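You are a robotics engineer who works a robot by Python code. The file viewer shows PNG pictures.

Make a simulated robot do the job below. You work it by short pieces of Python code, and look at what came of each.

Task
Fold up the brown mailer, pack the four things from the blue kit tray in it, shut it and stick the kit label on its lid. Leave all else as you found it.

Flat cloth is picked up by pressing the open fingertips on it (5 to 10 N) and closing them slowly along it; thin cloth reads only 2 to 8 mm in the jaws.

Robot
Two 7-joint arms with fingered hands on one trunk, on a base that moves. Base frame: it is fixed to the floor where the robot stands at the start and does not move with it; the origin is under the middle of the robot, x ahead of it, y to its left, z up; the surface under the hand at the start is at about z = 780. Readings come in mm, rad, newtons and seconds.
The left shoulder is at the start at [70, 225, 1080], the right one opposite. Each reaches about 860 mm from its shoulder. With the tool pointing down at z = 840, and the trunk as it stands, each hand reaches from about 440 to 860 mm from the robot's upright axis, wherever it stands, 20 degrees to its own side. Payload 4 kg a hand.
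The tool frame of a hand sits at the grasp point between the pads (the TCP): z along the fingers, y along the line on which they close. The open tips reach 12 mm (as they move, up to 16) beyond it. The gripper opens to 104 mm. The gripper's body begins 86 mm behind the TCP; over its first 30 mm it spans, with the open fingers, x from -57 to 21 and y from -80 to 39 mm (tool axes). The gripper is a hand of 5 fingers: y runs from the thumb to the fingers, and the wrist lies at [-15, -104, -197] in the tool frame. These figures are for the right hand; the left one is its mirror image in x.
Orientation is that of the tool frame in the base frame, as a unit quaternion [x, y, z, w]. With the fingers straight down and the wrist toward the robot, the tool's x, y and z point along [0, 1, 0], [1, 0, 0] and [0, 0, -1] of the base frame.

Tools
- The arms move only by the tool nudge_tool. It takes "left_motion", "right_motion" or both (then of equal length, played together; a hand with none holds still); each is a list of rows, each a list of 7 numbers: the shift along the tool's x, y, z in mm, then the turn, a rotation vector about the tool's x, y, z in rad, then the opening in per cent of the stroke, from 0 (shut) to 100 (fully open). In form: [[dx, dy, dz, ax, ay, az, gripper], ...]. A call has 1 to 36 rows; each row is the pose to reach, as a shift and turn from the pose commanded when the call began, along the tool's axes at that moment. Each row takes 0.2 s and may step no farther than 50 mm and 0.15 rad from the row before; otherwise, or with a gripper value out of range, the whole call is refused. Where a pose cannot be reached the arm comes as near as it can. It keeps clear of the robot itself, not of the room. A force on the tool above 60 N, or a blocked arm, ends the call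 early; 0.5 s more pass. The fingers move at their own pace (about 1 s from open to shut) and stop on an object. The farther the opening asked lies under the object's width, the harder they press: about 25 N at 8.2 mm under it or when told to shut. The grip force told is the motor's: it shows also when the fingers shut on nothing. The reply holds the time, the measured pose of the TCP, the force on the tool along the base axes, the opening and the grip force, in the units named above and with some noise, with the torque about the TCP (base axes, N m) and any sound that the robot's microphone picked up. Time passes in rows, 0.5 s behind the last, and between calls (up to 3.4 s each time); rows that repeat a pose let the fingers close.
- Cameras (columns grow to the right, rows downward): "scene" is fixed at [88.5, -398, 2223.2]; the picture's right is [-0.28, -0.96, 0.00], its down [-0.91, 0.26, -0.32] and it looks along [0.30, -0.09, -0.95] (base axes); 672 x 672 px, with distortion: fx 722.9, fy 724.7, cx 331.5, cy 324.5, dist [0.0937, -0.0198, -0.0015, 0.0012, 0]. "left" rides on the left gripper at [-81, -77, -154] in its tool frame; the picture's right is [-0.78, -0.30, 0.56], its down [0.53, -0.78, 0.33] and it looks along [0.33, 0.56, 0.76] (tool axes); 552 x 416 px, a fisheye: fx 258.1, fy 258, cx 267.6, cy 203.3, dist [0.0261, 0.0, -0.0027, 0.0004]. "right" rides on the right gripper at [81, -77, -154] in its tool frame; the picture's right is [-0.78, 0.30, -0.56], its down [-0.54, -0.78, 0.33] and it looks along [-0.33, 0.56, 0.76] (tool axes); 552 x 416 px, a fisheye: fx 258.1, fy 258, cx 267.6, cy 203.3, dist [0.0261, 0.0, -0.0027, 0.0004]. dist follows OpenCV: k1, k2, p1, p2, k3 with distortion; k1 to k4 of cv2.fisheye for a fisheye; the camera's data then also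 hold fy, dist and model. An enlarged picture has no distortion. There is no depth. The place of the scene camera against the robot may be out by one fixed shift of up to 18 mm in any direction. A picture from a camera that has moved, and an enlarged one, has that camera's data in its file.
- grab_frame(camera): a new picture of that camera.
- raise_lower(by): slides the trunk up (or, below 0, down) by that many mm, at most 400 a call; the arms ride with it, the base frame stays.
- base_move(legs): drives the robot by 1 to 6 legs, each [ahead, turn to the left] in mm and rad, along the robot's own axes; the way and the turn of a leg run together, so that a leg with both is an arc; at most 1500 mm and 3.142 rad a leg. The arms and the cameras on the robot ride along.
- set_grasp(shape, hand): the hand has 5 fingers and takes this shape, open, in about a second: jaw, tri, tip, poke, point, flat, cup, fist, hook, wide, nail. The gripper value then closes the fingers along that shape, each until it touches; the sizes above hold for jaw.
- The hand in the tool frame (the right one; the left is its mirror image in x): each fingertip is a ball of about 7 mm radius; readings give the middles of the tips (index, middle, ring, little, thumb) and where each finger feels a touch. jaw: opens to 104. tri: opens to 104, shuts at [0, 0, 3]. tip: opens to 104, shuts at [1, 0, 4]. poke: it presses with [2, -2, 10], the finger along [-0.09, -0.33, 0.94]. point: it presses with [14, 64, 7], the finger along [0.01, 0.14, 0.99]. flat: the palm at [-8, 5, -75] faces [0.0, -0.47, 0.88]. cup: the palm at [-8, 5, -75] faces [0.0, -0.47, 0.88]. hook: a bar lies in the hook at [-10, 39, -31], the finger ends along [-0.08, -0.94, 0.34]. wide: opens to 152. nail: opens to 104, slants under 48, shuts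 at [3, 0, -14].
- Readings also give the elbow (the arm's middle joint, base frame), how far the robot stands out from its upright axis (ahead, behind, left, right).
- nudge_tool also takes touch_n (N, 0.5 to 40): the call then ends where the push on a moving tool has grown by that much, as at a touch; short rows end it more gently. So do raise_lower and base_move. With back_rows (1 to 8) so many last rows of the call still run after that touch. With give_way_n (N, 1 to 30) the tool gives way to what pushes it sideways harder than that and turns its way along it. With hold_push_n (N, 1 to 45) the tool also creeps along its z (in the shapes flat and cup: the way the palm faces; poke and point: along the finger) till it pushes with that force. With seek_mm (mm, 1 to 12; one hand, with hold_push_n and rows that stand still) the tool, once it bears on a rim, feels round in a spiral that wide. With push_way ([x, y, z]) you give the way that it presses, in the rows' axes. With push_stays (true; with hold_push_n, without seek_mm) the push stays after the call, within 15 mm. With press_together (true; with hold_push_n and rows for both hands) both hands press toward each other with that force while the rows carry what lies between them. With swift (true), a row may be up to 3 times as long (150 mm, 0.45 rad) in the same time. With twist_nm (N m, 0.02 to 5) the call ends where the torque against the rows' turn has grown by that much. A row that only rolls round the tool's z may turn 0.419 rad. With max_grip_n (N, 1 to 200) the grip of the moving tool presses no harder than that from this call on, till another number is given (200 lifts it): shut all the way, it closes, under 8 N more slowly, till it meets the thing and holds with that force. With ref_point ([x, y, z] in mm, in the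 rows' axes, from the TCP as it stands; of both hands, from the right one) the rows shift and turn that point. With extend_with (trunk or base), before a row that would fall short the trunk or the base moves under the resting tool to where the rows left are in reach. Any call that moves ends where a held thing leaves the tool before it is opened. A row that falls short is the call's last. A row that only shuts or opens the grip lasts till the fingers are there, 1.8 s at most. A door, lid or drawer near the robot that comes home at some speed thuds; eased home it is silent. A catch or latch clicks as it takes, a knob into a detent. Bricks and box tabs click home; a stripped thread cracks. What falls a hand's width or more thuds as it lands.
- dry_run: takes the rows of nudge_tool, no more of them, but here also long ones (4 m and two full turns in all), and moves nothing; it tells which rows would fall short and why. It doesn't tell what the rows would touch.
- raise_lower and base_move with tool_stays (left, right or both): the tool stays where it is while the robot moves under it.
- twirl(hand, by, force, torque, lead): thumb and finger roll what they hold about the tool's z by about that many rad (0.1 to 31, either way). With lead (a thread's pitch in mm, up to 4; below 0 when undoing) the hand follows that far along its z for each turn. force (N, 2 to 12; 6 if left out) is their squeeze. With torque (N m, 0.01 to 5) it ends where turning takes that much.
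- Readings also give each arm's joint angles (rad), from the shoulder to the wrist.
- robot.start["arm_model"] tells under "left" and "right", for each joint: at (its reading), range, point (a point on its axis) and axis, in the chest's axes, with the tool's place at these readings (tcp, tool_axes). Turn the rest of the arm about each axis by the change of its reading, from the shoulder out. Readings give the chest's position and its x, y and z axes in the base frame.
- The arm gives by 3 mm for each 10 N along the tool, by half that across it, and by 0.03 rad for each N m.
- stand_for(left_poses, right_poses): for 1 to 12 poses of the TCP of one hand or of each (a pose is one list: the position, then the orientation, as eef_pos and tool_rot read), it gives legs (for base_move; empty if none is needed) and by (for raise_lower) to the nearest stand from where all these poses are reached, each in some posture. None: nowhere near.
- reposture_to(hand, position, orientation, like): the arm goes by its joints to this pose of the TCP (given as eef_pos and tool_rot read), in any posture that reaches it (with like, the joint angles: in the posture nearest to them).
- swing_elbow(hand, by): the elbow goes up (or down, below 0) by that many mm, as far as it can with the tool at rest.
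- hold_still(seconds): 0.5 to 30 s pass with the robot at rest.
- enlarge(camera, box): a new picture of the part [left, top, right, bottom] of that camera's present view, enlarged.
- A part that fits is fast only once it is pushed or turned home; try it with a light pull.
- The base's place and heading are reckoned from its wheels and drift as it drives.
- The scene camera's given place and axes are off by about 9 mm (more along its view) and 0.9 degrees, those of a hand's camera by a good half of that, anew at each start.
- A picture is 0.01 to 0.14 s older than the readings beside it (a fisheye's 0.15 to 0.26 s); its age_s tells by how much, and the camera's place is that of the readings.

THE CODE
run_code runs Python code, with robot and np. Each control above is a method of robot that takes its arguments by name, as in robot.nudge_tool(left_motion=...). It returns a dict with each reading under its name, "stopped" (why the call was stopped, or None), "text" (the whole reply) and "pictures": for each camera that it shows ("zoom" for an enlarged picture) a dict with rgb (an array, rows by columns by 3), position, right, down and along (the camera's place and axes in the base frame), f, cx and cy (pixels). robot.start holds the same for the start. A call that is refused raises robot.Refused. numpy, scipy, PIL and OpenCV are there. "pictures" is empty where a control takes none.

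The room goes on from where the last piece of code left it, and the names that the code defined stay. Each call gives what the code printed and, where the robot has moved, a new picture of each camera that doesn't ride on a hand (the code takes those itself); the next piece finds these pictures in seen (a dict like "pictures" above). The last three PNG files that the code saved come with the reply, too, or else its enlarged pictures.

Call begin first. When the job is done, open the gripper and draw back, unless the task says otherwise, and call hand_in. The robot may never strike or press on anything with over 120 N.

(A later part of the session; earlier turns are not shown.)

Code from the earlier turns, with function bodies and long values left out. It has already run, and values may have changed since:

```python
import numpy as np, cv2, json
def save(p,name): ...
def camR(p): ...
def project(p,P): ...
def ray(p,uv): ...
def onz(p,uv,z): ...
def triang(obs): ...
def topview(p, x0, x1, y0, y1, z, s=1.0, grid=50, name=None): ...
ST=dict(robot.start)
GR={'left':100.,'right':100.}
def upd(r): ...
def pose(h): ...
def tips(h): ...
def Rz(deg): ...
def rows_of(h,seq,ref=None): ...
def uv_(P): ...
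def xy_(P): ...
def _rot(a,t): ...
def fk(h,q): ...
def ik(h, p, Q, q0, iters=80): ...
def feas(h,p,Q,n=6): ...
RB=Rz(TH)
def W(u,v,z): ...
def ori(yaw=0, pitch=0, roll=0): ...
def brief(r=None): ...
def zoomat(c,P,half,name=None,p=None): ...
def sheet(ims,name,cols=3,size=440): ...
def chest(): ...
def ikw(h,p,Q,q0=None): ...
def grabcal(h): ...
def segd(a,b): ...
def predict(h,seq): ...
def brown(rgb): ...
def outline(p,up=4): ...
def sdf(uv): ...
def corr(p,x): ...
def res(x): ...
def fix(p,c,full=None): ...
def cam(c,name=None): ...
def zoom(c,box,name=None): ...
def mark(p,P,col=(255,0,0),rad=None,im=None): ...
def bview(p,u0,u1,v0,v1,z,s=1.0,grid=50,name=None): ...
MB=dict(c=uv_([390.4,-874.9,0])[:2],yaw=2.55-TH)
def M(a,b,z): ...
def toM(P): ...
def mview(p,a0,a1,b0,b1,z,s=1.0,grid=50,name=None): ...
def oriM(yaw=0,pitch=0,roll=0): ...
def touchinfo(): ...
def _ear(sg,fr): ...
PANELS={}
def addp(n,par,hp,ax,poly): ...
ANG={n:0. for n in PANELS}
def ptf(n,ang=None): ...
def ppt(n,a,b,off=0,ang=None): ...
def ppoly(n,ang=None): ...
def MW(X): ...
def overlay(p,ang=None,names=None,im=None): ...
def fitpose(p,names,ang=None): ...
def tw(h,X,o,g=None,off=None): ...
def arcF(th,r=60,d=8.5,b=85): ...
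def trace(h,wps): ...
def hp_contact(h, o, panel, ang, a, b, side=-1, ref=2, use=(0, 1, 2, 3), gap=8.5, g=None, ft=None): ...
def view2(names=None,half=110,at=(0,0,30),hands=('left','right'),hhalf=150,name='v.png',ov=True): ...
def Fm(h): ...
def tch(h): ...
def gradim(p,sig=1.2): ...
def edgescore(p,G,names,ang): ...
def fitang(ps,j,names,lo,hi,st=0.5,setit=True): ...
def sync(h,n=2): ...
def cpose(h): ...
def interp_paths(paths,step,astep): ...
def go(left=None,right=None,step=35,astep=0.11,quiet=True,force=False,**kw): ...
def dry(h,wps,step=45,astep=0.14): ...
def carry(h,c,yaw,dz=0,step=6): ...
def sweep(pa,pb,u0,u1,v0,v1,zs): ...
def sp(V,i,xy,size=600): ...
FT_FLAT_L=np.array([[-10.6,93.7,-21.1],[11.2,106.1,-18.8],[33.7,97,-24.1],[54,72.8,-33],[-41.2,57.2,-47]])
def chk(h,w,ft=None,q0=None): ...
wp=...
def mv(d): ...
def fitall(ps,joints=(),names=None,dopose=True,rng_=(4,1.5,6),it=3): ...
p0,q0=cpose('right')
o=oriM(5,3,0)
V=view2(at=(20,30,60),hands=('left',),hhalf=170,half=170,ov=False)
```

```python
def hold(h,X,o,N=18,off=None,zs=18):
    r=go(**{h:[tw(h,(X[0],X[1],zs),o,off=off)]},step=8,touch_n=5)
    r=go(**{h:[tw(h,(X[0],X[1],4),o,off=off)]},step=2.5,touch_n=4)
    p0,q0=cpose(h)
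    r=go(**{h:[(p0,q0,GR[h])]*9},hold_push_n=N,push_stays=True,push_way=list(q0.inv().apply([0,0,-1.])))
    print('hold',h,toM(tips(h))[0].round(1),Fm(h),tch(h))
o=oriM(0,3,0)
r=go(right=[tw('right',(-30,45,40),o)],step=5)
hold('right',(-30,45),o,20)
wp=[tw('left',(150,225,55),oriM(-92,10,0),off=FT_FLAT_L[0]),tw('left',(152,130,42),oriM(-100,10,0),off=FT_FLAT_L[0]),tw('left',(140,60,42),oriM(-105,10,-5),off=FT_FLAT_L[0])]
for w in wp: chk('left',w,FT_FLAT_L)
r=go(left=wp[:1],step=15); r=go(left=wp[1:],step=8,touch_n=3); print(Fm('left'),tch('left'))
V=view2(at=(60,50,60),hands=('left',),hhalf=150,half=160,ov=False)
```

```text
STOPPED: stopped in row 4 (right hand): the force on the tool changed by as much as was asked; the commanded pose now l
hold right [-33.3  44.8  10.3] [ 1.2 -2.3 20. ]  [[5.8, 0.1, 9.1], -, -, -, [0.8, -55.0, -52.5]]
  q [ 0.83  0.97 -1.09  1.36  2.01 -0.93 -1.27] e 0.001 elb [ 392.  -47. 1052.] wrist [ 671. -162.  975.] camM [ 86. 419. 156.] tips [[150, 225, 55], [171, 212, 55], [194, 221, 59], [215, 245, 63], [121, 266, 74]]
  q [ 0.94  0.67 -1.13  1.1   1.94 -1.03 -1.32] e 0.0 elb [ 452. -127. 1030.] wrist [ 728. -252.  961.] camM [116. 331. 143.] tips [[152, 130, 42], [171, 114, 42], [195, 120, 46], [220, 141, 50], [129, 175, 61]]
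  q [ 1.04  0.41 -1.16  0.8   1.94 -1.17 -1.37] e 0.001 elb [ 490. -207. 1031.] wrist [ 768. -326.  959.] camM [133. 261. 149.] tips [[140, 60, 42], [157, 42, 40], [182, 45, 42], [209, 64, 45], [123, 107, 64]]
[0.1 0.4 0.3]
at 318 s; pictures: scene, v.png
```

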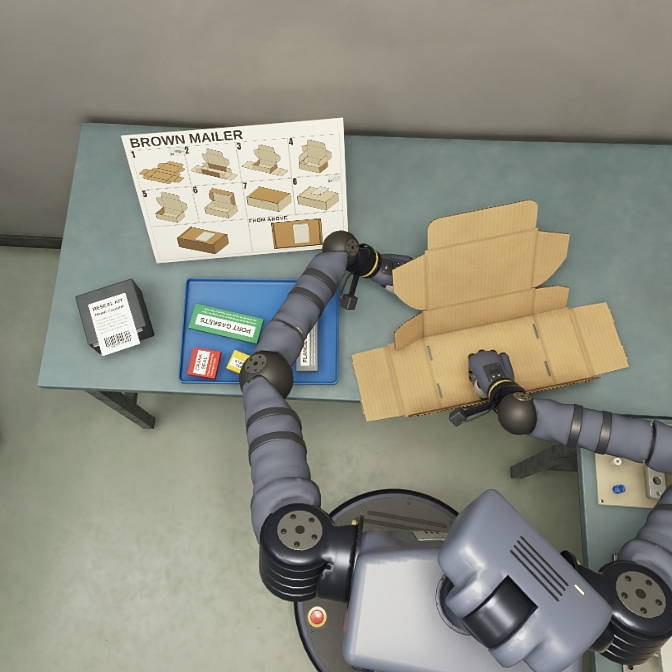

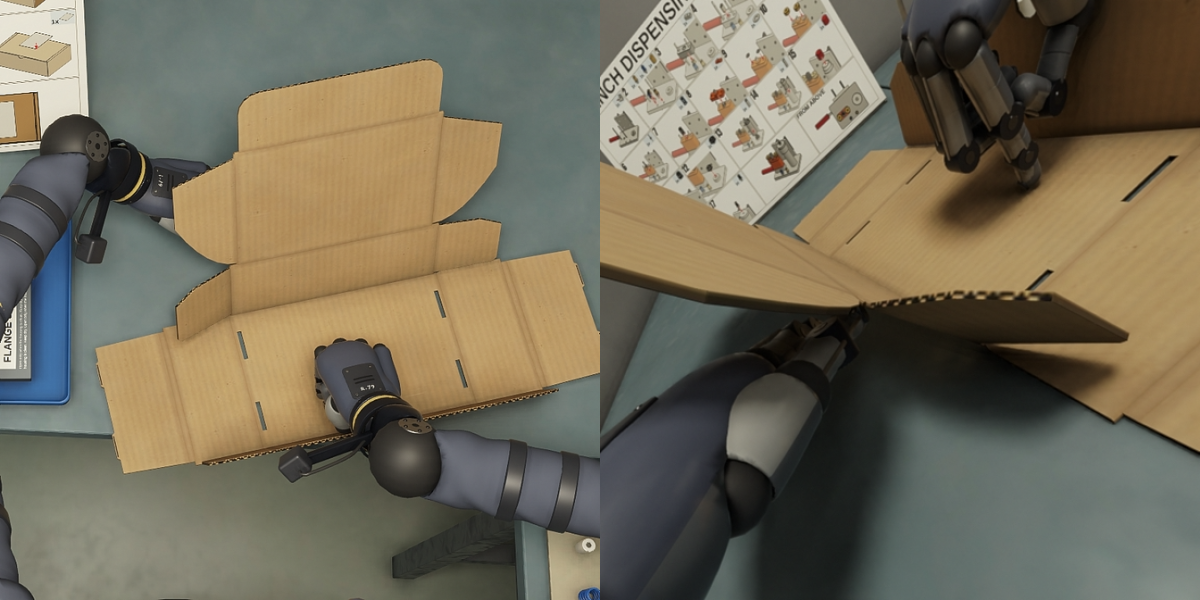

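```python
Z=zoom('scene',[330,160,672,460]); fitall([Z],['B'],rng_=(3,1,4))
for th,yw,pt,rl,rr,b in((62,-108,10,-5,58,52),(75,-113,9,-8,58,50),(88,-116,8,-12,58,48),(100,-116,8,-15,58,45),(108,-115,7,-16,58,45),(115,-113,6,-18,58,45),(122,-112,5,-18,58,45)):
    o=oriM(yw,pt,rl); w=hp_contact('left',o,'B',{'B':th},78+rr,b,ref=0,use=(0,1,2,3,4),gap=9,ft=FT_FLAT_L)
    r=go(left=[w],step=4,astep=0.03); print(th,Fm('left'),Fm('right'),toM(tips('left'))[[0,4]].round().tolist(),tch('left'),tch('right'))
    if r['stopped'] or np.linalg.norm(Fm('left'))>13: break
V=view2(at=(20,50,60),hands=('left','right'),hhalf=170,half=170,ov=False)
fitang(V[:1],'B',['B','eBR'],100,135)
```

```text
pose [ 600.  -642.7] 14.45 {'B': 60.0}
62 [ 0.1 -0.1  0.1] [-3.  -0.7 19.4] [[129.0, 49.0, 38.0], [120.0, 98.0, 57.0]]   [[4.9, 2.8, 9.3], -, -, -, -]
75 [ 1.2 -0.4 -0.4] [ 2.1 -2.  18.5] [[112.0, 48.0, 48.0], [107.0, 97.0, 69.0]]  [-, -, -, -, [-48.5, 62.5, -48.2]]  [[6.3, -0.2, 9.8], -, -, -, [-0.3, -53.6, -52.1]]
88 [0.9 0.2 0.4] [-0.4 -0.9 20.4] [[90.0, 47.0, 59.0], [89.0, 94.0, 82.0]]  [-, -, -, -, [-48.7, 63.5, -49.0]]  [[4.6, 1.0, 10.2], -, -, -, [0.9, -54.9, -51.2]]
100 [8.9 2.  0.9] [-2.9 -1.9 23.6] [[77.0, 45.0, 59.0], [77.0, 94.0, 82.0]]  [[-15.2, 105.6, -24.2], -, -, -, [-45.8, 58.8, -39.5]]  [[4.6, 1.3, 9.4], -, -, -, -]
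108 [9.7 1.2 1. ] [-3.9 -1.5 21.2] [[72.0, 42.0, 60.0], [68.0, 91.0, 86.0]]  [[-14.7, 104.0, -23.9], -, -, -, [-48.0, 59.0, -41.1]]  [[5.6, 1.6, 11.8], -, -, -, [1.1, -55.0, -50.9]]
115 [10.5  3.1  2.7] [-3.7 -2.1 19.7] [[67.0, 42.0, 61.0], [63.0, 92.0, 87.0]]  [[-16.2, 103.7, -24.2], -, -, -, [-48.1, 58.1, -40.3]]  [[4.5, 1.2, 10.0], -, -, -, [1.1, -54.4, -51.0]]
122 [11.2  2.8  5.4] [-3.9 -2.7 20.2] [[60.0, 40.0, 59.0], [55.0, 89.0, 87.0]]  [[-15.6, 102.6, -23.9], -, -, -, [-48.9, 58.1, -40.1]]  [[6.7, -0.3, 10.0], -, -, -, -]
B = 105.5 per view [105.5]
at 327 s; pictures: scene, v.png
```

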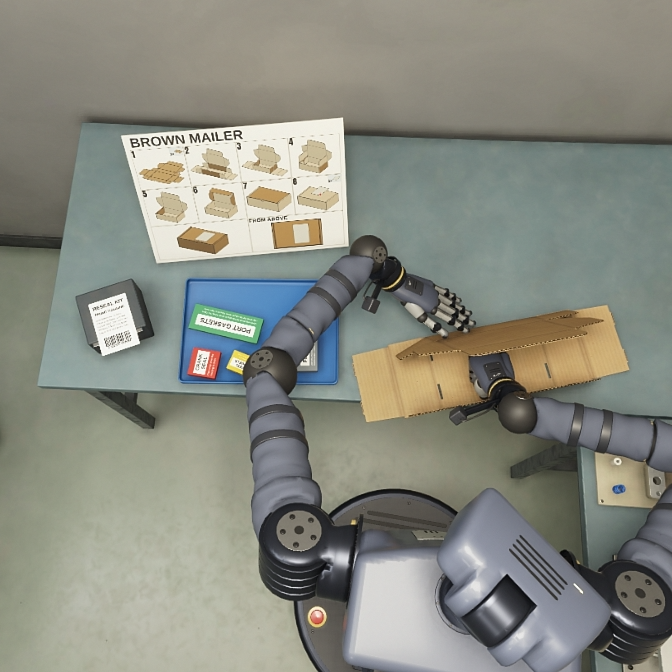

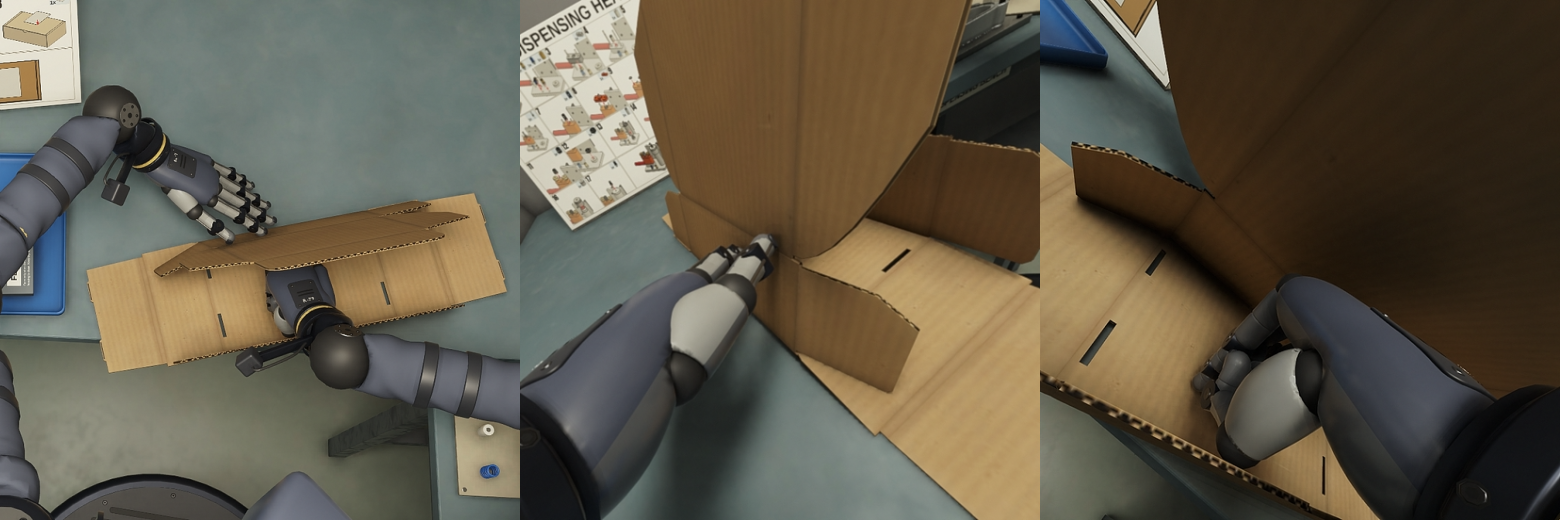

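```python
for th,yw,pt,rl,rr,b in((126,-112,5,-18,58,45),(130,-112,5,-18,58,45)):
    o=oriM(yw,pt,rl); w=hp_contact('left',o,'B',{'B':th},78+rr,b,ref=0,use=(0,1,2,3,4),gap=9,ft=FT_FLAT_L)
    r=go(left=[w],step=2,astep=0.03); print(th,Fm('left'),Fm('right'),toM(tips('left'))[[0,4]].round().tolist(),tch('left'),tch('right'))
    if r['stopped'] or np.linalg.norm(Fm('left'))>16: break
V=view2(at=(20,50,60),hands=('left','right'),hhalf=170,half=170,ov=False)
ANG['B']=120; ANG['eBL']=10; ANG['lid']=5
fitall(V[:2],['B','lid','eBL'],names=['B','lid','T','eBL','eBR','wL','wR'],dopose=False,rng_=(3,1,10))
sheet([overlay(p) for p in V],'v1.png',3,520)
```

```text
126 [11.2  1.4  5.6] [-4.4 -3.4 21.3] [[57.0, 41.0, 60.0], [53.0, 88.0, 86.0]]  [[-15.5, 102.0, -24.0], -, -, -, [-49.1, 57.7, -39.8]]  [[5.2, -0.8, 10.7], -, -, -, -]
130 [ 6.2 -0.9  3.3] [-5.2 -0.8 17.6] [[44.0, 45.0, 52.0], [45.0, 89.0, 79.0]]  [[-19.7, 100.2, -21.6], -, -, -, -]  [[4.0, 11.9, 12.7], [-9.9, 40.6, -83.3], -, -, -]
pose [ 600.  -642.7] 14.45 {'B': 110.0, 'lid': -5.8, 'eBL': 7.9}
at 329 s; pictures: scene, v.png, v1.png
```

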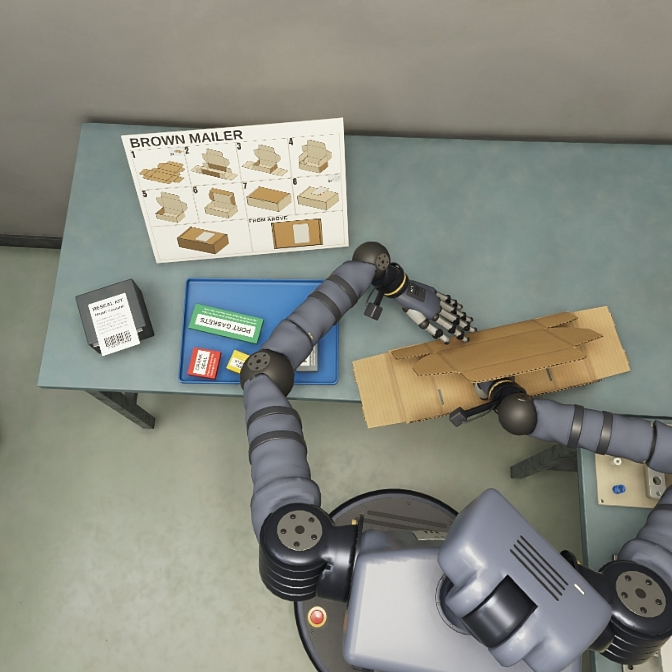

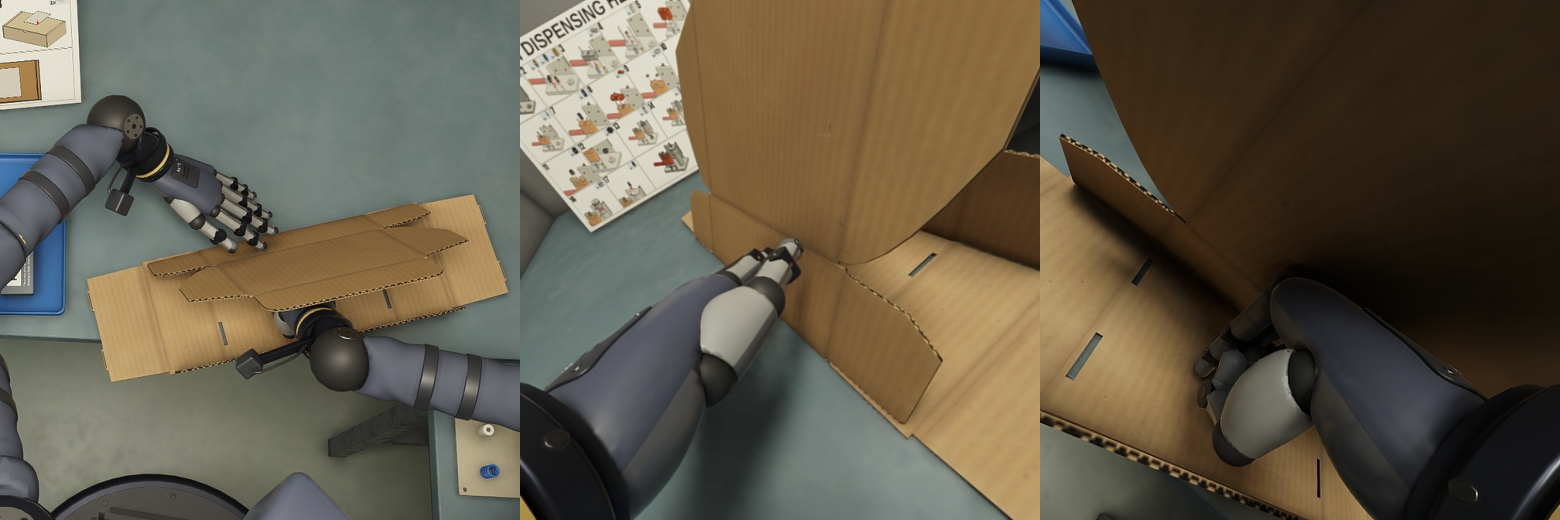

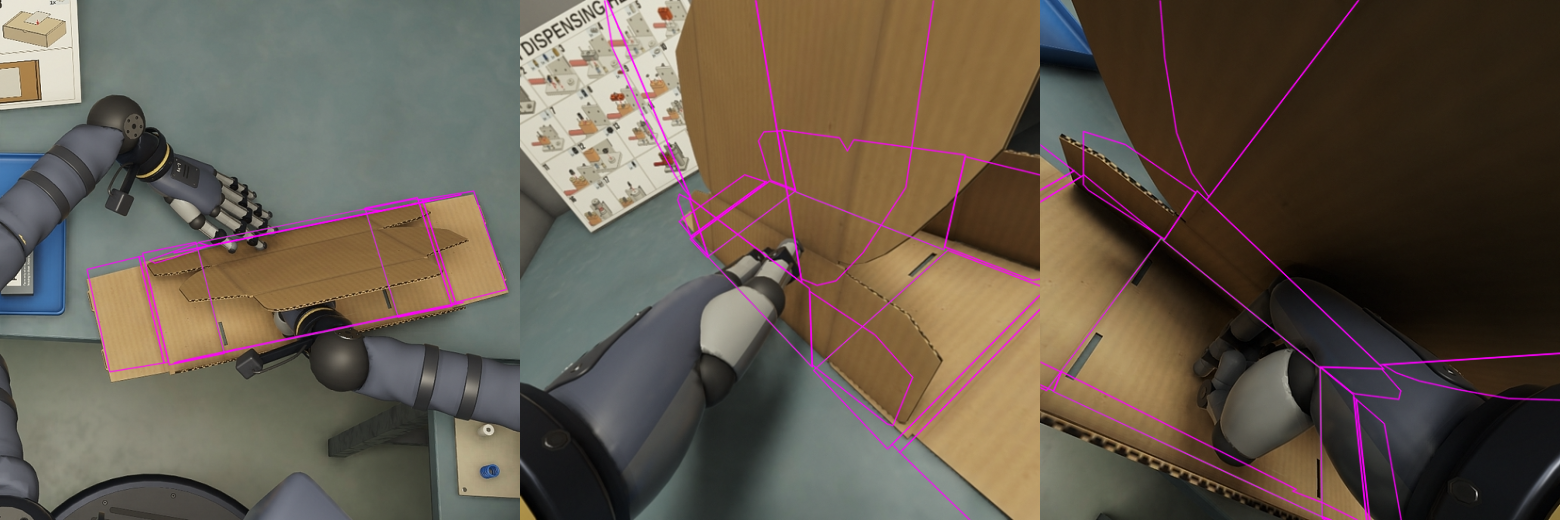

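```python
wp=[hp_contact('left',oriM(yw,6,-15),'B',{'B':th},78+58,b,ref=0,use=(0,1,2,3,4),gap=gp,ft=FT_FLAT_L) for th,yw,b,gp in((115,-112,45,9),(100,-112,45,9),(85,-110,50,12),(75,-106,55,18))]
r=go(left=wp,step=5,astep=0.04); print(Fm('left'),tch('left'))
r=go(left=[tw('left',(140,140,55),oriM(-98,10,0),off=FT_FLAT_L[0]),tw('left',(130,225,70),oriM(-90,10,0),off=FT_FLAT_L[0]),tw('left',(90,240,100),oriM(-70,10,0),off=FT_FLAT_L[0])],step=15); print(Fm('left'),tch('left'))
V=view2(at=(20,50,60),hands=('left',),hhalf=170,half=170,ov=False)
ANG['B']=87; ANG['eBL']=15; ANG['lid']=0; MB['c']=MB['c']+[-5,0]
fitall(V,[],names=['SL','IL','SR','IR','base'],rng_=(8,3,0))
fitall(V,['B','lid','eBL','F'],rng_=(2,1,10))
sheet([overlay(p) for p in V],'v.png',2,660)
```

```text
[-0.5  0.5 -0.3] 
[-0.6 -0.4 -0.1] 
pose [ 588.  -646.2] 15.76 {}
pose [ 587.2 -645.3] 15.7 {'B': 87.0, 'lid': -1.7, 'eBL': 9.2, 'F': 81.0}
at 339 s; pictures: scene, v.png
```

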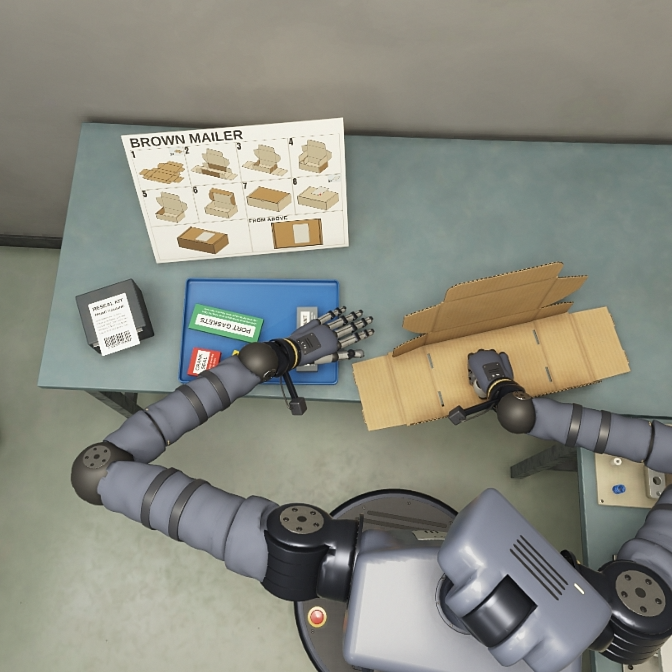

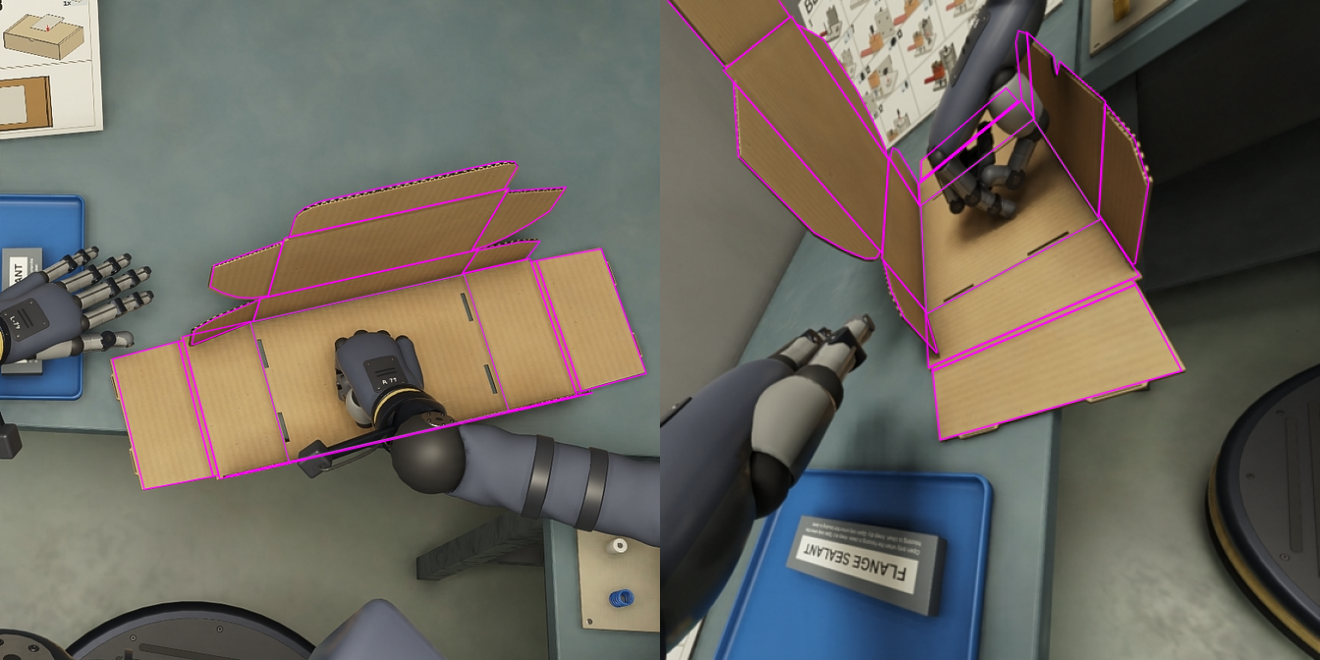

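```python
MCP=np.array([[11,29,-73.],[-10,31,-76],[-28,27,-76],[-45,19,-78]]); FL=np.array([[39,24,20.],[42,27,22],[41,25,21],[32,21,18]])
CMC=np.array([6,-30,-118.]); TL=(62,34,26)
def chain(m,t,L,bend):
    d=t-m; D=np.linalg.norm(d); e1=d/D; e2=bend-e1*(bend@e1); e2/=np.linalg.norm(e2)
    def pts(x):
        a=np.cumsum([0,x,0.75*x]); return np.cumsum(np.c_[np.cos(a),-np.sin(a)]*np.array(L)[:,None],0)
    xs=np.linspace(0,2.0,60); x=xs[np.argmin([abs(np.linalg.norm(pts(x)[-1])-D) for x in xs])]
    P=pts(x); ph=np.arctan2(P[-1,1],P[-1,0]); c,s=np.cos(-ph),np.sin(-ph); P=P@np.array([[c,s],[-s,c]]); P*=D/np.linalg.norm(P[-1])
    return [m]+[m+e1*p[0]+e2*p[1] for p in P]
def handmodel(h,ft=None):
    ft=np.array(ST[h+'_fingertips'] if ft is None else ft,float).copy(); sx=1 if h=='right' else -1; ft[:,0]*=sx
    S=[];N=[]
    def seg(a,b,r0,r1,n):
        k=max(2,int(np.linalg.norm(b-a)/6)+1)
        for t in np.linspace(0,1,k): S.append(np.r_[a+(b-a)*t,r0+(r1-r0)*t]); N.append(n)
    for i in range(4):
        d=ft[i]-MCP[i]; bend=np.cross(d,[1,0,0]); J=chain(MCP[i],ft[i],FL[i],bend)
        for k in range(3): seg(J[k],J[k+1],[10,9,8.5][k],[9,8.5,7.5][k],'imrl'[i]+str(k))
        seg(MCP[i]+[0,-4,-3],np.array([-15+(MCP[i][0]+17)*0.55,-32,-125.]),13,20,'palm')
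    d=ft[4]-CMC; J=chain(CMC,ft[4],TL,np.array([0.5,-1,0.]) if ft[4][1]<20 else np.array([1,-.3,0.]))
    seg(J[0],(J[0]+J[1])/2,17,20,'t0'); seg((J[0]+J[1])/2,J[1],20,13,'t0'); seg(J[1],J[2],11,10,'t1'); seg(J[2],J[3],10,8,'t2')
    seg(np.array([-15,-58,-138.]),np.array([-15,-71,-153.]),40,42,'flange'); seg(np.array([-15,-71,-153.]),np.array([-15,-104,-197.]),42,50,'wrist')
    seg(np.array([81,-84,-163.]),np.array([81,-86,-165.]),24,24,'cam'); seg(np.array([81,-86,-165.]),np.array([15,-75,-160.]),9,9,'cam')
    S=np.array(S); S[:,0]*=sx; return S,np.array(N)
def polydist(P,n,ang=None):
    Rm,t=ptf(n,ang); L=(P-t)@Rm; poly=PANELS[n][3][:,:2]; q=L[:,:2]
    dmin=np.full(len(P),1e9); ins=np.zeros(len(P),bool)
    for i in range(len(poly)):
        a=poly[i];b=poly[(i+1)%len(poly)]; tt=np.clip((q-a)@(b-a)/((b-a)@(b-a)),0,1); dmin=np.minimum(dmin,np.linalg.norm(q-a-tt[:,None]*(b-a),axis=1))
        if a[1]!=b[1]: ins^=((a[1]>q[:,1])!=(b[1]>q[:,1]))&(q[:,0]<(b[0]-a[0])*(q[:,1]-a[1])/(b[1]-a[1])+a[0])
    return np.hypot(np.where(ins,0,dmin),L[:,2]-1)-1
def clear(h,w,ang=None,ft=None,thr=6,other=None):
    A=dict(ANG); A.update(ang or {}); S,N=handmodel(h,ft); P=toM(w[0]+w[1].apply(S[:,:3])); out={}
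    for n in PANELS:
        d=polydist(P,n,A)-S[:,3]
        for nm in set(N[d<thr]): out[n+':'+nm]=int(round(d[N==nm].min()))
    d=P[:,2]-S[:,3]
    for nm in set(N[d<thr]): out['table:'+nm]=int(round(d[N==nm].min()))
    oh='left' if h=='right' else 'right'; ow=other or pose(oh); S2,N2=handmodel(oh); P2=toM(ow[0]+ow[1].apply(S2[:,:3]))
    D=np.linalg.norm(P[:,None]-P2[None],axis=2)-S[:,3][:,None]-S2[:,3][None]
    if D.min()<25: i,j=np.unravel_index(D.argmin(),D.shape); out['HAND '+N[i]+'-'+N2[j]]=int(D.min())
    return dict(sorted(out.items(),key=lambda kv:kv[1]))
def drawhand(p,h,im=None):
    S,N=handmodel(h); pp,q=pose(h)
    for s in S[::2]: im=mark(p,pp+q.apply(s[:3]),(0,255,0),s[3],im)
    return im
p0,q0=cpose('right')
r=go(right=[(p0+[0,0,22],q0,0)],step=6)
o=oriM(25,3,0)
r=go(right=[tw('right',(-10,-45,35),o)],step=12)
upd(robot.set_grasp(shape='point',hand='left')); GR['left']=0
hold('right',(-10,-45),o,16); print(ST['left_fingertips'])
A=zoomat('scene',pose('right')[0]+[0,0,80],70); B=zoomat('left',pose('right')[0]+[0,0,80],90); C=zoomat('scene',pose('left')[0]+[0,0,80],70); D=zoomat('right',pose('left')[0]+[0,0,60],90)
sheet([drawhand(A,'right'),drawhand(B,'right'),drawhand(C,'left'),drawhand(D,'left')],'v.png',2,600)
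```

```text
STOPPED: stopped in row 4 (right hand): the force on the tool changed by as much as was asked; the commanded pose now l
hold right [-19.1 -49.4   9.7] [ 3.9  0.9 17. ]  [[7.5, -7.5, 6.6], -, -, -, -]
[[-14.0, 62.8, 0.1], [9.7, -7.2, -57.3], [24.9, -10.5, -62.9], [37.2, -9.7, -66.8], [-18.1, 30.6, -27.7]]
at 350 s; pictures: scene, v.png
```

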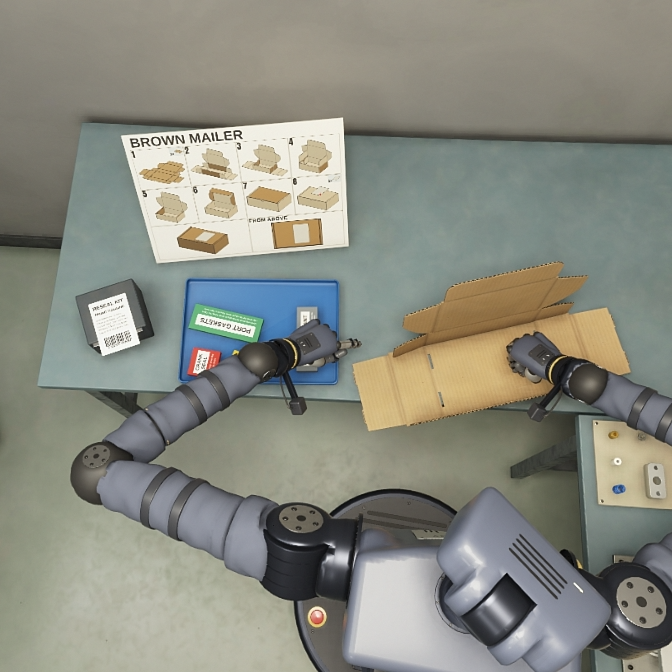

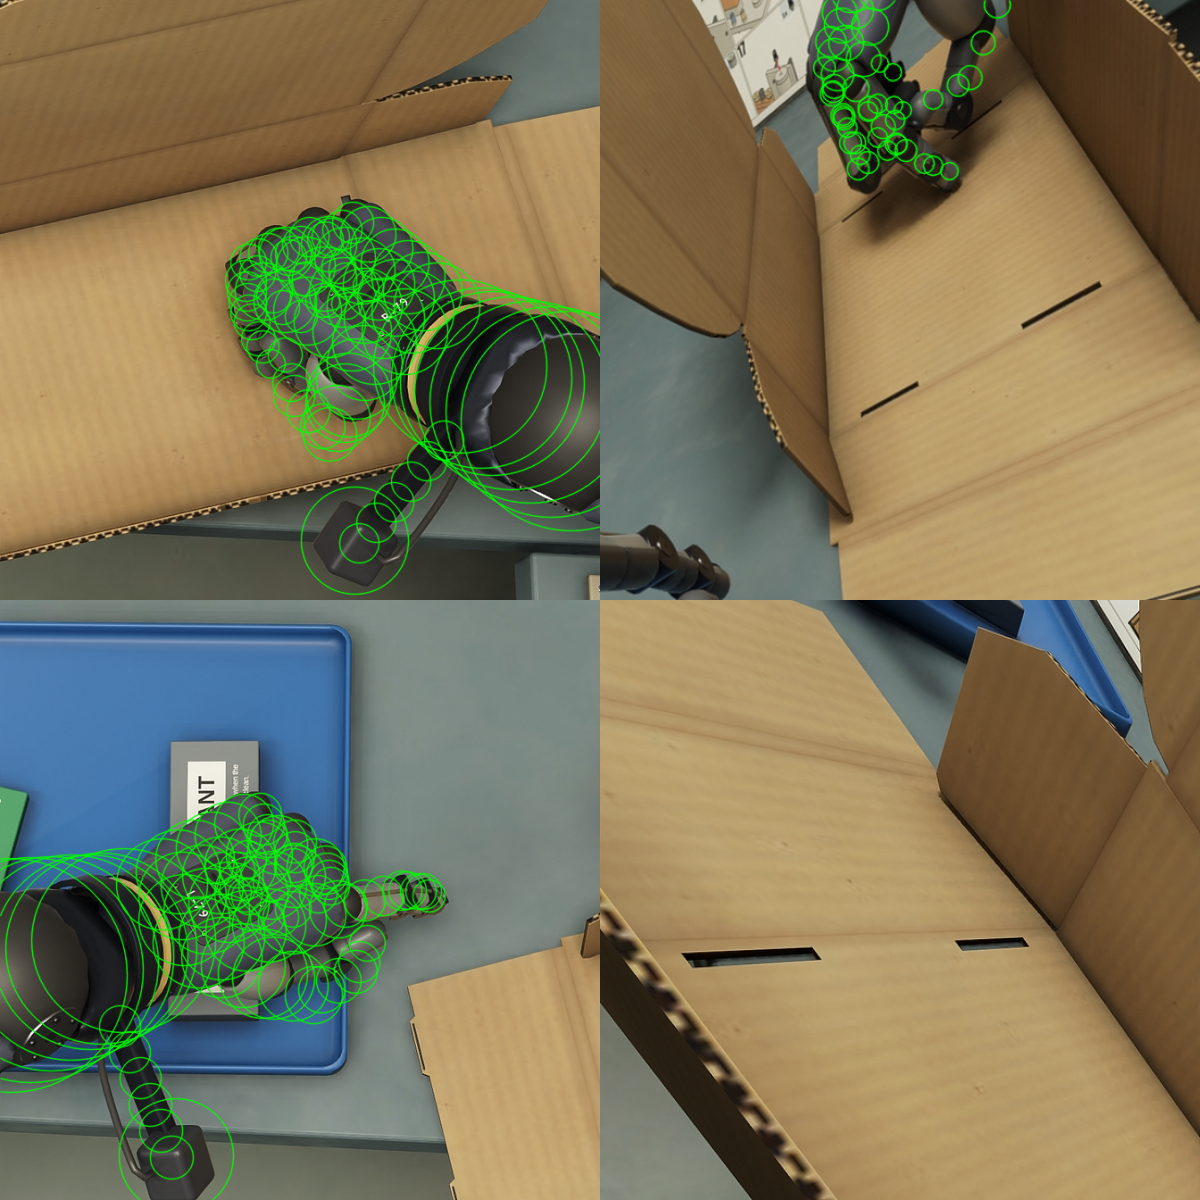

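```python
CMC=np.array([6,-28,-110.]); TL=(50,32,24)
import inspect
def handmodel(h,ft=None):
    ft=np.array(ST[h+'_fingertips'] if ft is None else ft,float).copy(); sx=1 if h=='right' else -1; ft[:,0]*=sx
    S=[];N=[]
    def seg(a,b,r0,r1,n):
        k=max(2,int(np.linalg.norm(b-a)/6)+1)
        for t in np.linspace(0,1,k): S.append(np.r_[a+(b-a)*t,r0+(r1-r0)*t]); N.append(n)
    for i in range(4):
        d=ft[i]-MCP[i]; bend=np.cross(d,[1,0,0]); J=chain(MCP[i],ft[i],FL[i],bend)
        for k in range(3): seg(J[k],J[k+1],[10,9,8.5][k],[9,8.5,7.5][k],'imrl'[i]+str(k))
        seg(MCP[i]+[0,-4,-3],np.array([-15+(MCP[i][0]+17)*0.55,-32,-120.]),13,18,'palm')
    J=chain(CMC,ft[4],TL,np.array([0.2,-1,0.]) if ft[4][1]<20 else np.array([.7,-.7,0.]))
    seg(J[0],(J[0]+J[1])/2,16,18,'t0'); seg((J[0]+J[1])/2,J[1],18,12,'t0'); seg(J[1],J[2],10,10,'t1'); seg(J[2],J[3],10,8,'t2')
    seg(np.array([-15,-60,-140.]),np.array([-15,-71,-153.]),36,38,'flange'); seg(np.array([-15,-71,-153.]),np.array([-15,-104,-197.]),38,42,'wrist')
    seg(np.array([83,-82,-163.]),np.array([83,-84,-165.]),22,22,'cam'); seg(np.array([81,-86,-165.]),np.array([15,-75,-160.]),9,9,'cam')
    S=np.array(S); S[:,0]*=sx; return S,np.array(N)
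V=view2(at=(20,50,60),hands=('left',),hhalf=170,half=170,ov=False)
fitall(V,['B','lid','eBL','F'],rng_=(3,1,8))
def earw(h,name,e,r,z,o,gap=9):
    sa=1 if name[1]=='B' else -1; sb=1 if name[2]=='L' else -1
    A=dict(ANG); A[name]=e
    return tw(h,ppt(name,sa*(78+z),sb*(117.5+r),-gap,A),o)
PB_=[(-25,62,30,-110,10),(5,62,28,-108,10),(30,62,28,-100,8),(55,60,30,-85,5),(80,57,36,-70,0),(105,54,42,-55,-3),(123,52,44,-45,-5)]
q=None
for e,r_,z,yw,pt in PB_:
    w=earw('left','eBL',e,r_,z,oriM(yw,pt,0)); q,er,pts=ikw('left',w[0],w[1],q); print(e,q,round(er,3),clear('left',w,{'eBL':max(e,9)}))
```

```text
pose [ 585.7 -645.1] 15.51 {'B': 87.3, 'lid': -2.3, 'eBL': 8.8, 'F': 80.3}
-25 [ 0.9   0.76 -1.13  1.31  1.93 -1.09 -1.32] 0.0 {}
5 [ 0.84  0.86 -1.13  1.5   1.9  -0.99 -1.23] 0.0 {}
30 [ 0.82  0.96 -1.19  1.73  1.73 -0.8  -0.92] 0.001 {'eBL:i2': 2, 'eBL:i1': 4}
55 [ 0.84  1.01 -1.3   1.99  1.21 -0.67 -0.2 ] 0.0 {'eBL:i2': 2, 'eBL:i1': 4}
80 [ 0.8   0.91 -1.26  2.14  0.77 -0.94  0.42] 0.001 {'eBL:i2': 2, 'eBL:i1': 3}
105 [ 0.79  0.74 -1.24  2.18  0.57 -1.26  0.78] 0.0 {'eBL:i2': 2, 'eBL:i1': 2}
123 [ 0.79  0.61 -1.23  2.15  0.51 -1.44  0.96] 0.0 {'eBL:i2': 2, 'eBL:i1': 2}
at 350 s; pictures: v.png
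```

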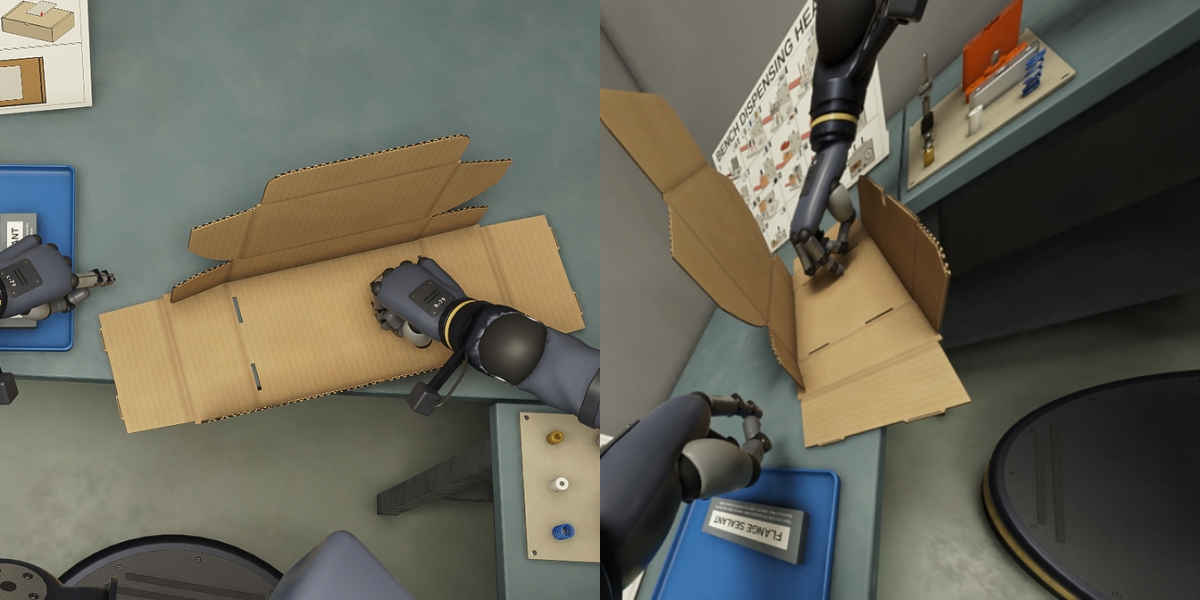

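```python
o=oriM(-105,10,0)
r=go(left=[tw('left',(112,225,45),o),earw('left','eBL',-25,62,30,oriM(-110,10,0))],step=15)
for e,r_,z,yw,pt in PB_[1:]:
    r=go(left=[earw('left','eBL',e,r_,z,oriM(yw,pt,0))],step=5,astep=0.06); print(e,Fm('left'),Fm('right'),toM(tips('left'))[0].round(),tch('left'))
    if r['stopped'] or np.linalg.norm(Fm('left'))>7: break
ANG['eBL']=e
V=view2(at=(20,80,40),hands=('left',),hhalf=130,half=130,ov=False); fitang(V,'eBL',['eBL'],e-25,e+15)
sheet([overlay(p) for p in V],'v.png',2,660)
```

```text
5 [ 0.7 -0.6  0.2] [ 4.3  1.4 15.2] [ 80. 181.  23.] 
30 [ 0.6  0.5 -0.7] [ 5.   2.  16.5] [ 56. 178.  26.]  [[-18.3, 67.9, -2.9], -, -, -, -]
55 [0.6 0.5 0. ] [-4.7 -2.4 16.5] [ 33. 163.  27.]  [[-19.0, 68.4, 2.1], -, -, -, -]
80 [0.5 0.5 0.2] [-7.  -2.4 17.2] [ 23. 139.  35.]  [[-19.1, 68.4, -3.0], -, -, -, -]
105 [0.7 0.2 0. ] [-4.6 -1.9 17.4] [ 22. 115.  42.]  [[-19.1, 68.9, -2.8], -, -, -, -]
123 [ 0.2  0.8 -0.7] [-1.5 -0.3 13.9] [ 27. 100.  44.]  [[-18.9, 68.5, -2.8], -, -, -, -]
eBL = 112.0 per view [121.5 113.5]
at 364 s; pictures: scene, v.png
```

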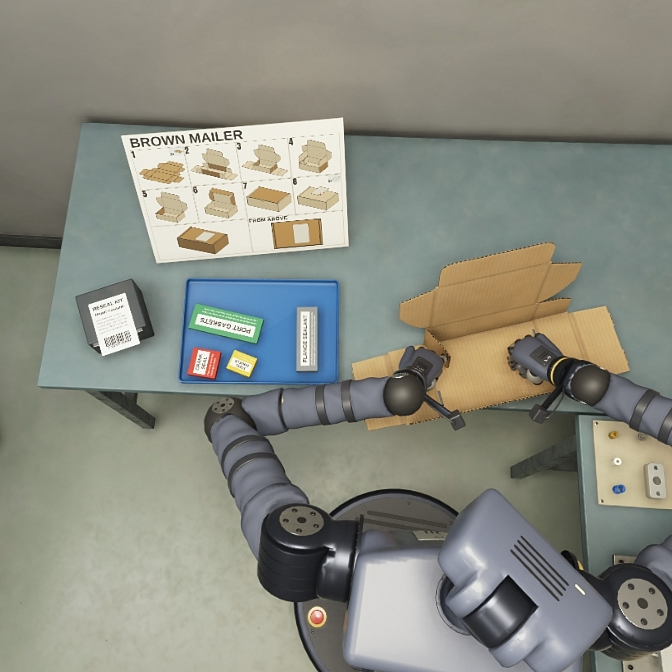

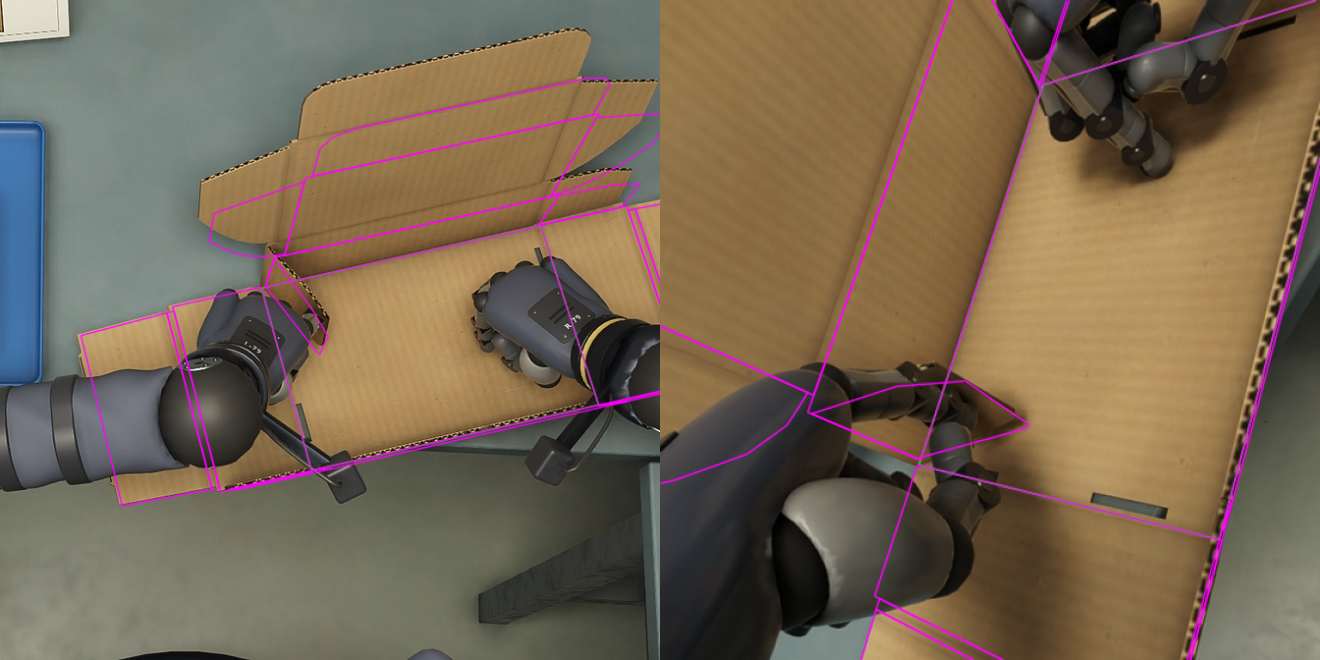

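```python
r=go(left=[earw('left','eBL',130,52,42,oriM(-45,-5,0))],step=4)
V0=view2(at=(20,80,40),hands=('left',),hhalf=130,half=130,ov=False,name='v0.png'); ANG['B']=78; ANG['eBL']=122; fitall(V0,['B','eBL'],names=['B','lid','T','eBL','wL','wR'],dopose=False); ANG['B']=87
r=go(left=[earw('left','eBL',e,54,42,oriM(yw,0,0),gp) for e,yw,gp in((105,-55,9),(85,-65,10),(62,-75,14))],step=6)
r=go(left=[tw('left',(10,200,90),oriM(-75,5,0))],step=12)
V=view2(at=(20,80,40),hands=('left',),hhalf=150,half=150,ov=False); ANG['eBL']=85; fitall(V,['B','eBL','F'],rng_=(2,.6,12))
sheet([overlay(p) for p in V],'v.png',2,660)
```

```text
pose [ 585.7 -645.1] 15.51 {'B': 79.2, 'eBL': 121.2}
pose [ 587.  -643.2] 15.81 {'B': 80.0, 'eBL': 85.5, 'F': 82.3}
at 371 s; pictures: scene, v0.png, v.png
```

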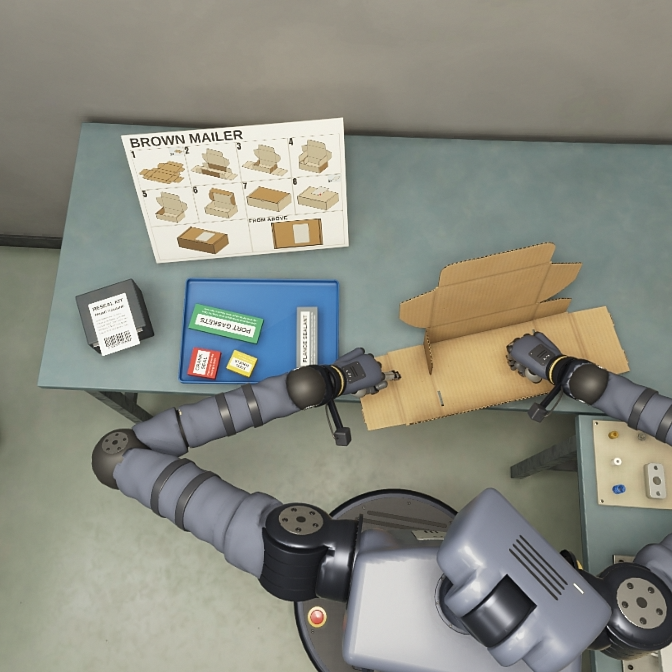

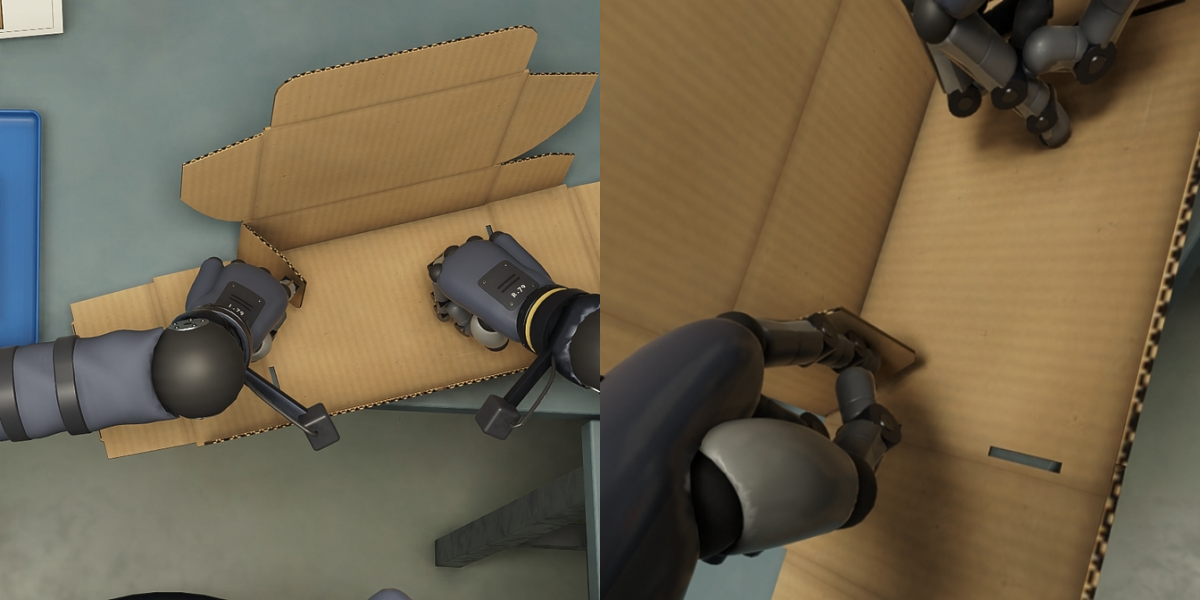

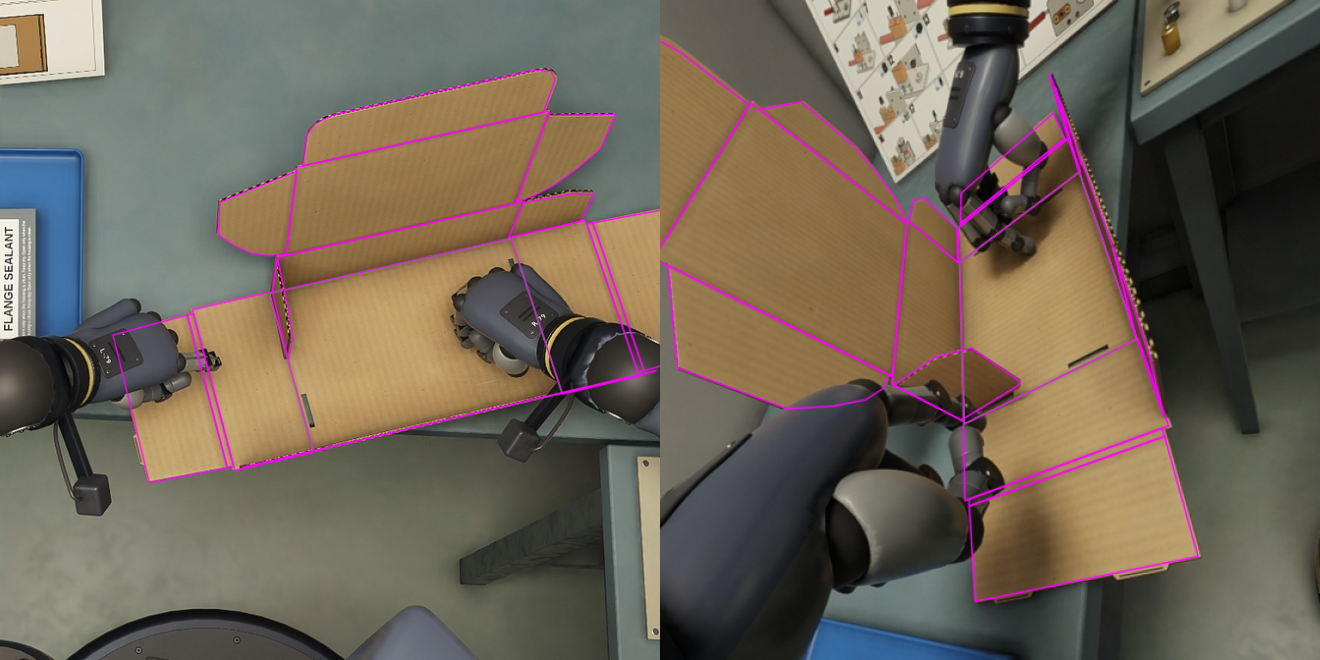

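```python
PF_=[(-25,62,32,-60,10),(0,62,28,-60,8),(30,62,28,-62,5),(55,60,30,-68,3),(80,55,38,-72,0),(105,50,45,-72,-5),(130,48,48,-70,-8)]
q=None
for e,r_,z,yw,pt in PF_:
    w=earw('left','eFL',e,r_,z,oriM(yw,pt,0)); q,er,pts=ikw('left',w[0],w[1],q); print(e,q,round(er,3),pts[5].round(),clear('left',w,{'eFL':max(e,0)}))
wp=[tw('left',(-60,235,70),oriM(-70,8,0)),tw('left',(-120,215,45),oriM(-62,10,0))]+[earw('left','eFL',e,r_,z,oriM(yw,pt,0)) for e,r_,z,yw,pt in PF_]
dry('left',wp)
```

```text
-25 [ 0.13  0.92 -1.22  2.49 -0.18 -1.03  0.87] 0.008 [ 307. -351.  971.] {}
0 [ 0.21  0.98 -1.19  2.49 -0.04 -1.01  0.85] 0.0 [ 332. -338.  980.] {'eFL:i2': -2, 'eFL:i1': -2}
30 [ 0.37  1.   -1.16  2.44  0.22 -1.    0.75] 0.0 [ 376. -336.  994.] {'eFL:i2': 1, 'eFL:i1': 1}
55 [ 0.53  0.98 -1.18  2.36  0.48 -0.97  0.57] 0.0 [ 420. -341. 1005.] {'eFL:i2': 2, 'eFL:i1': 2}
80 [ 0.66  0.89 -1.19  2.29  0.65 -1.06  0.47] 0.0 [ 451. -364. 1023.] {'eFL:i2': 3, 'eFL:i1': 3}
105 [ 0.75  0.75 -1.2   2.25  0.73 -1.24  0.49] 0.0 [ 464. -401. 1044.] {'eFL:i2': 3, 'eFL:i1': 3}
130 [ 0.79  0.64 -1.22  2.22  0.72 -1.37  0.56] 0.0 [ 463. -434. 1053.] {'eFL:i2': 3, 'eFL:i1': 3}
left hand would fall short: row 2, 3, 4, 5, 6 (row 2: joint 4 at its end (1 is at the shoulder); short by 9.0 mm and 0.017 rad; another posture of the arm reaches the last pose; with extend_with the robot looks for a place from which the rows are in reach)
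at 371 s; pictures: scene
```

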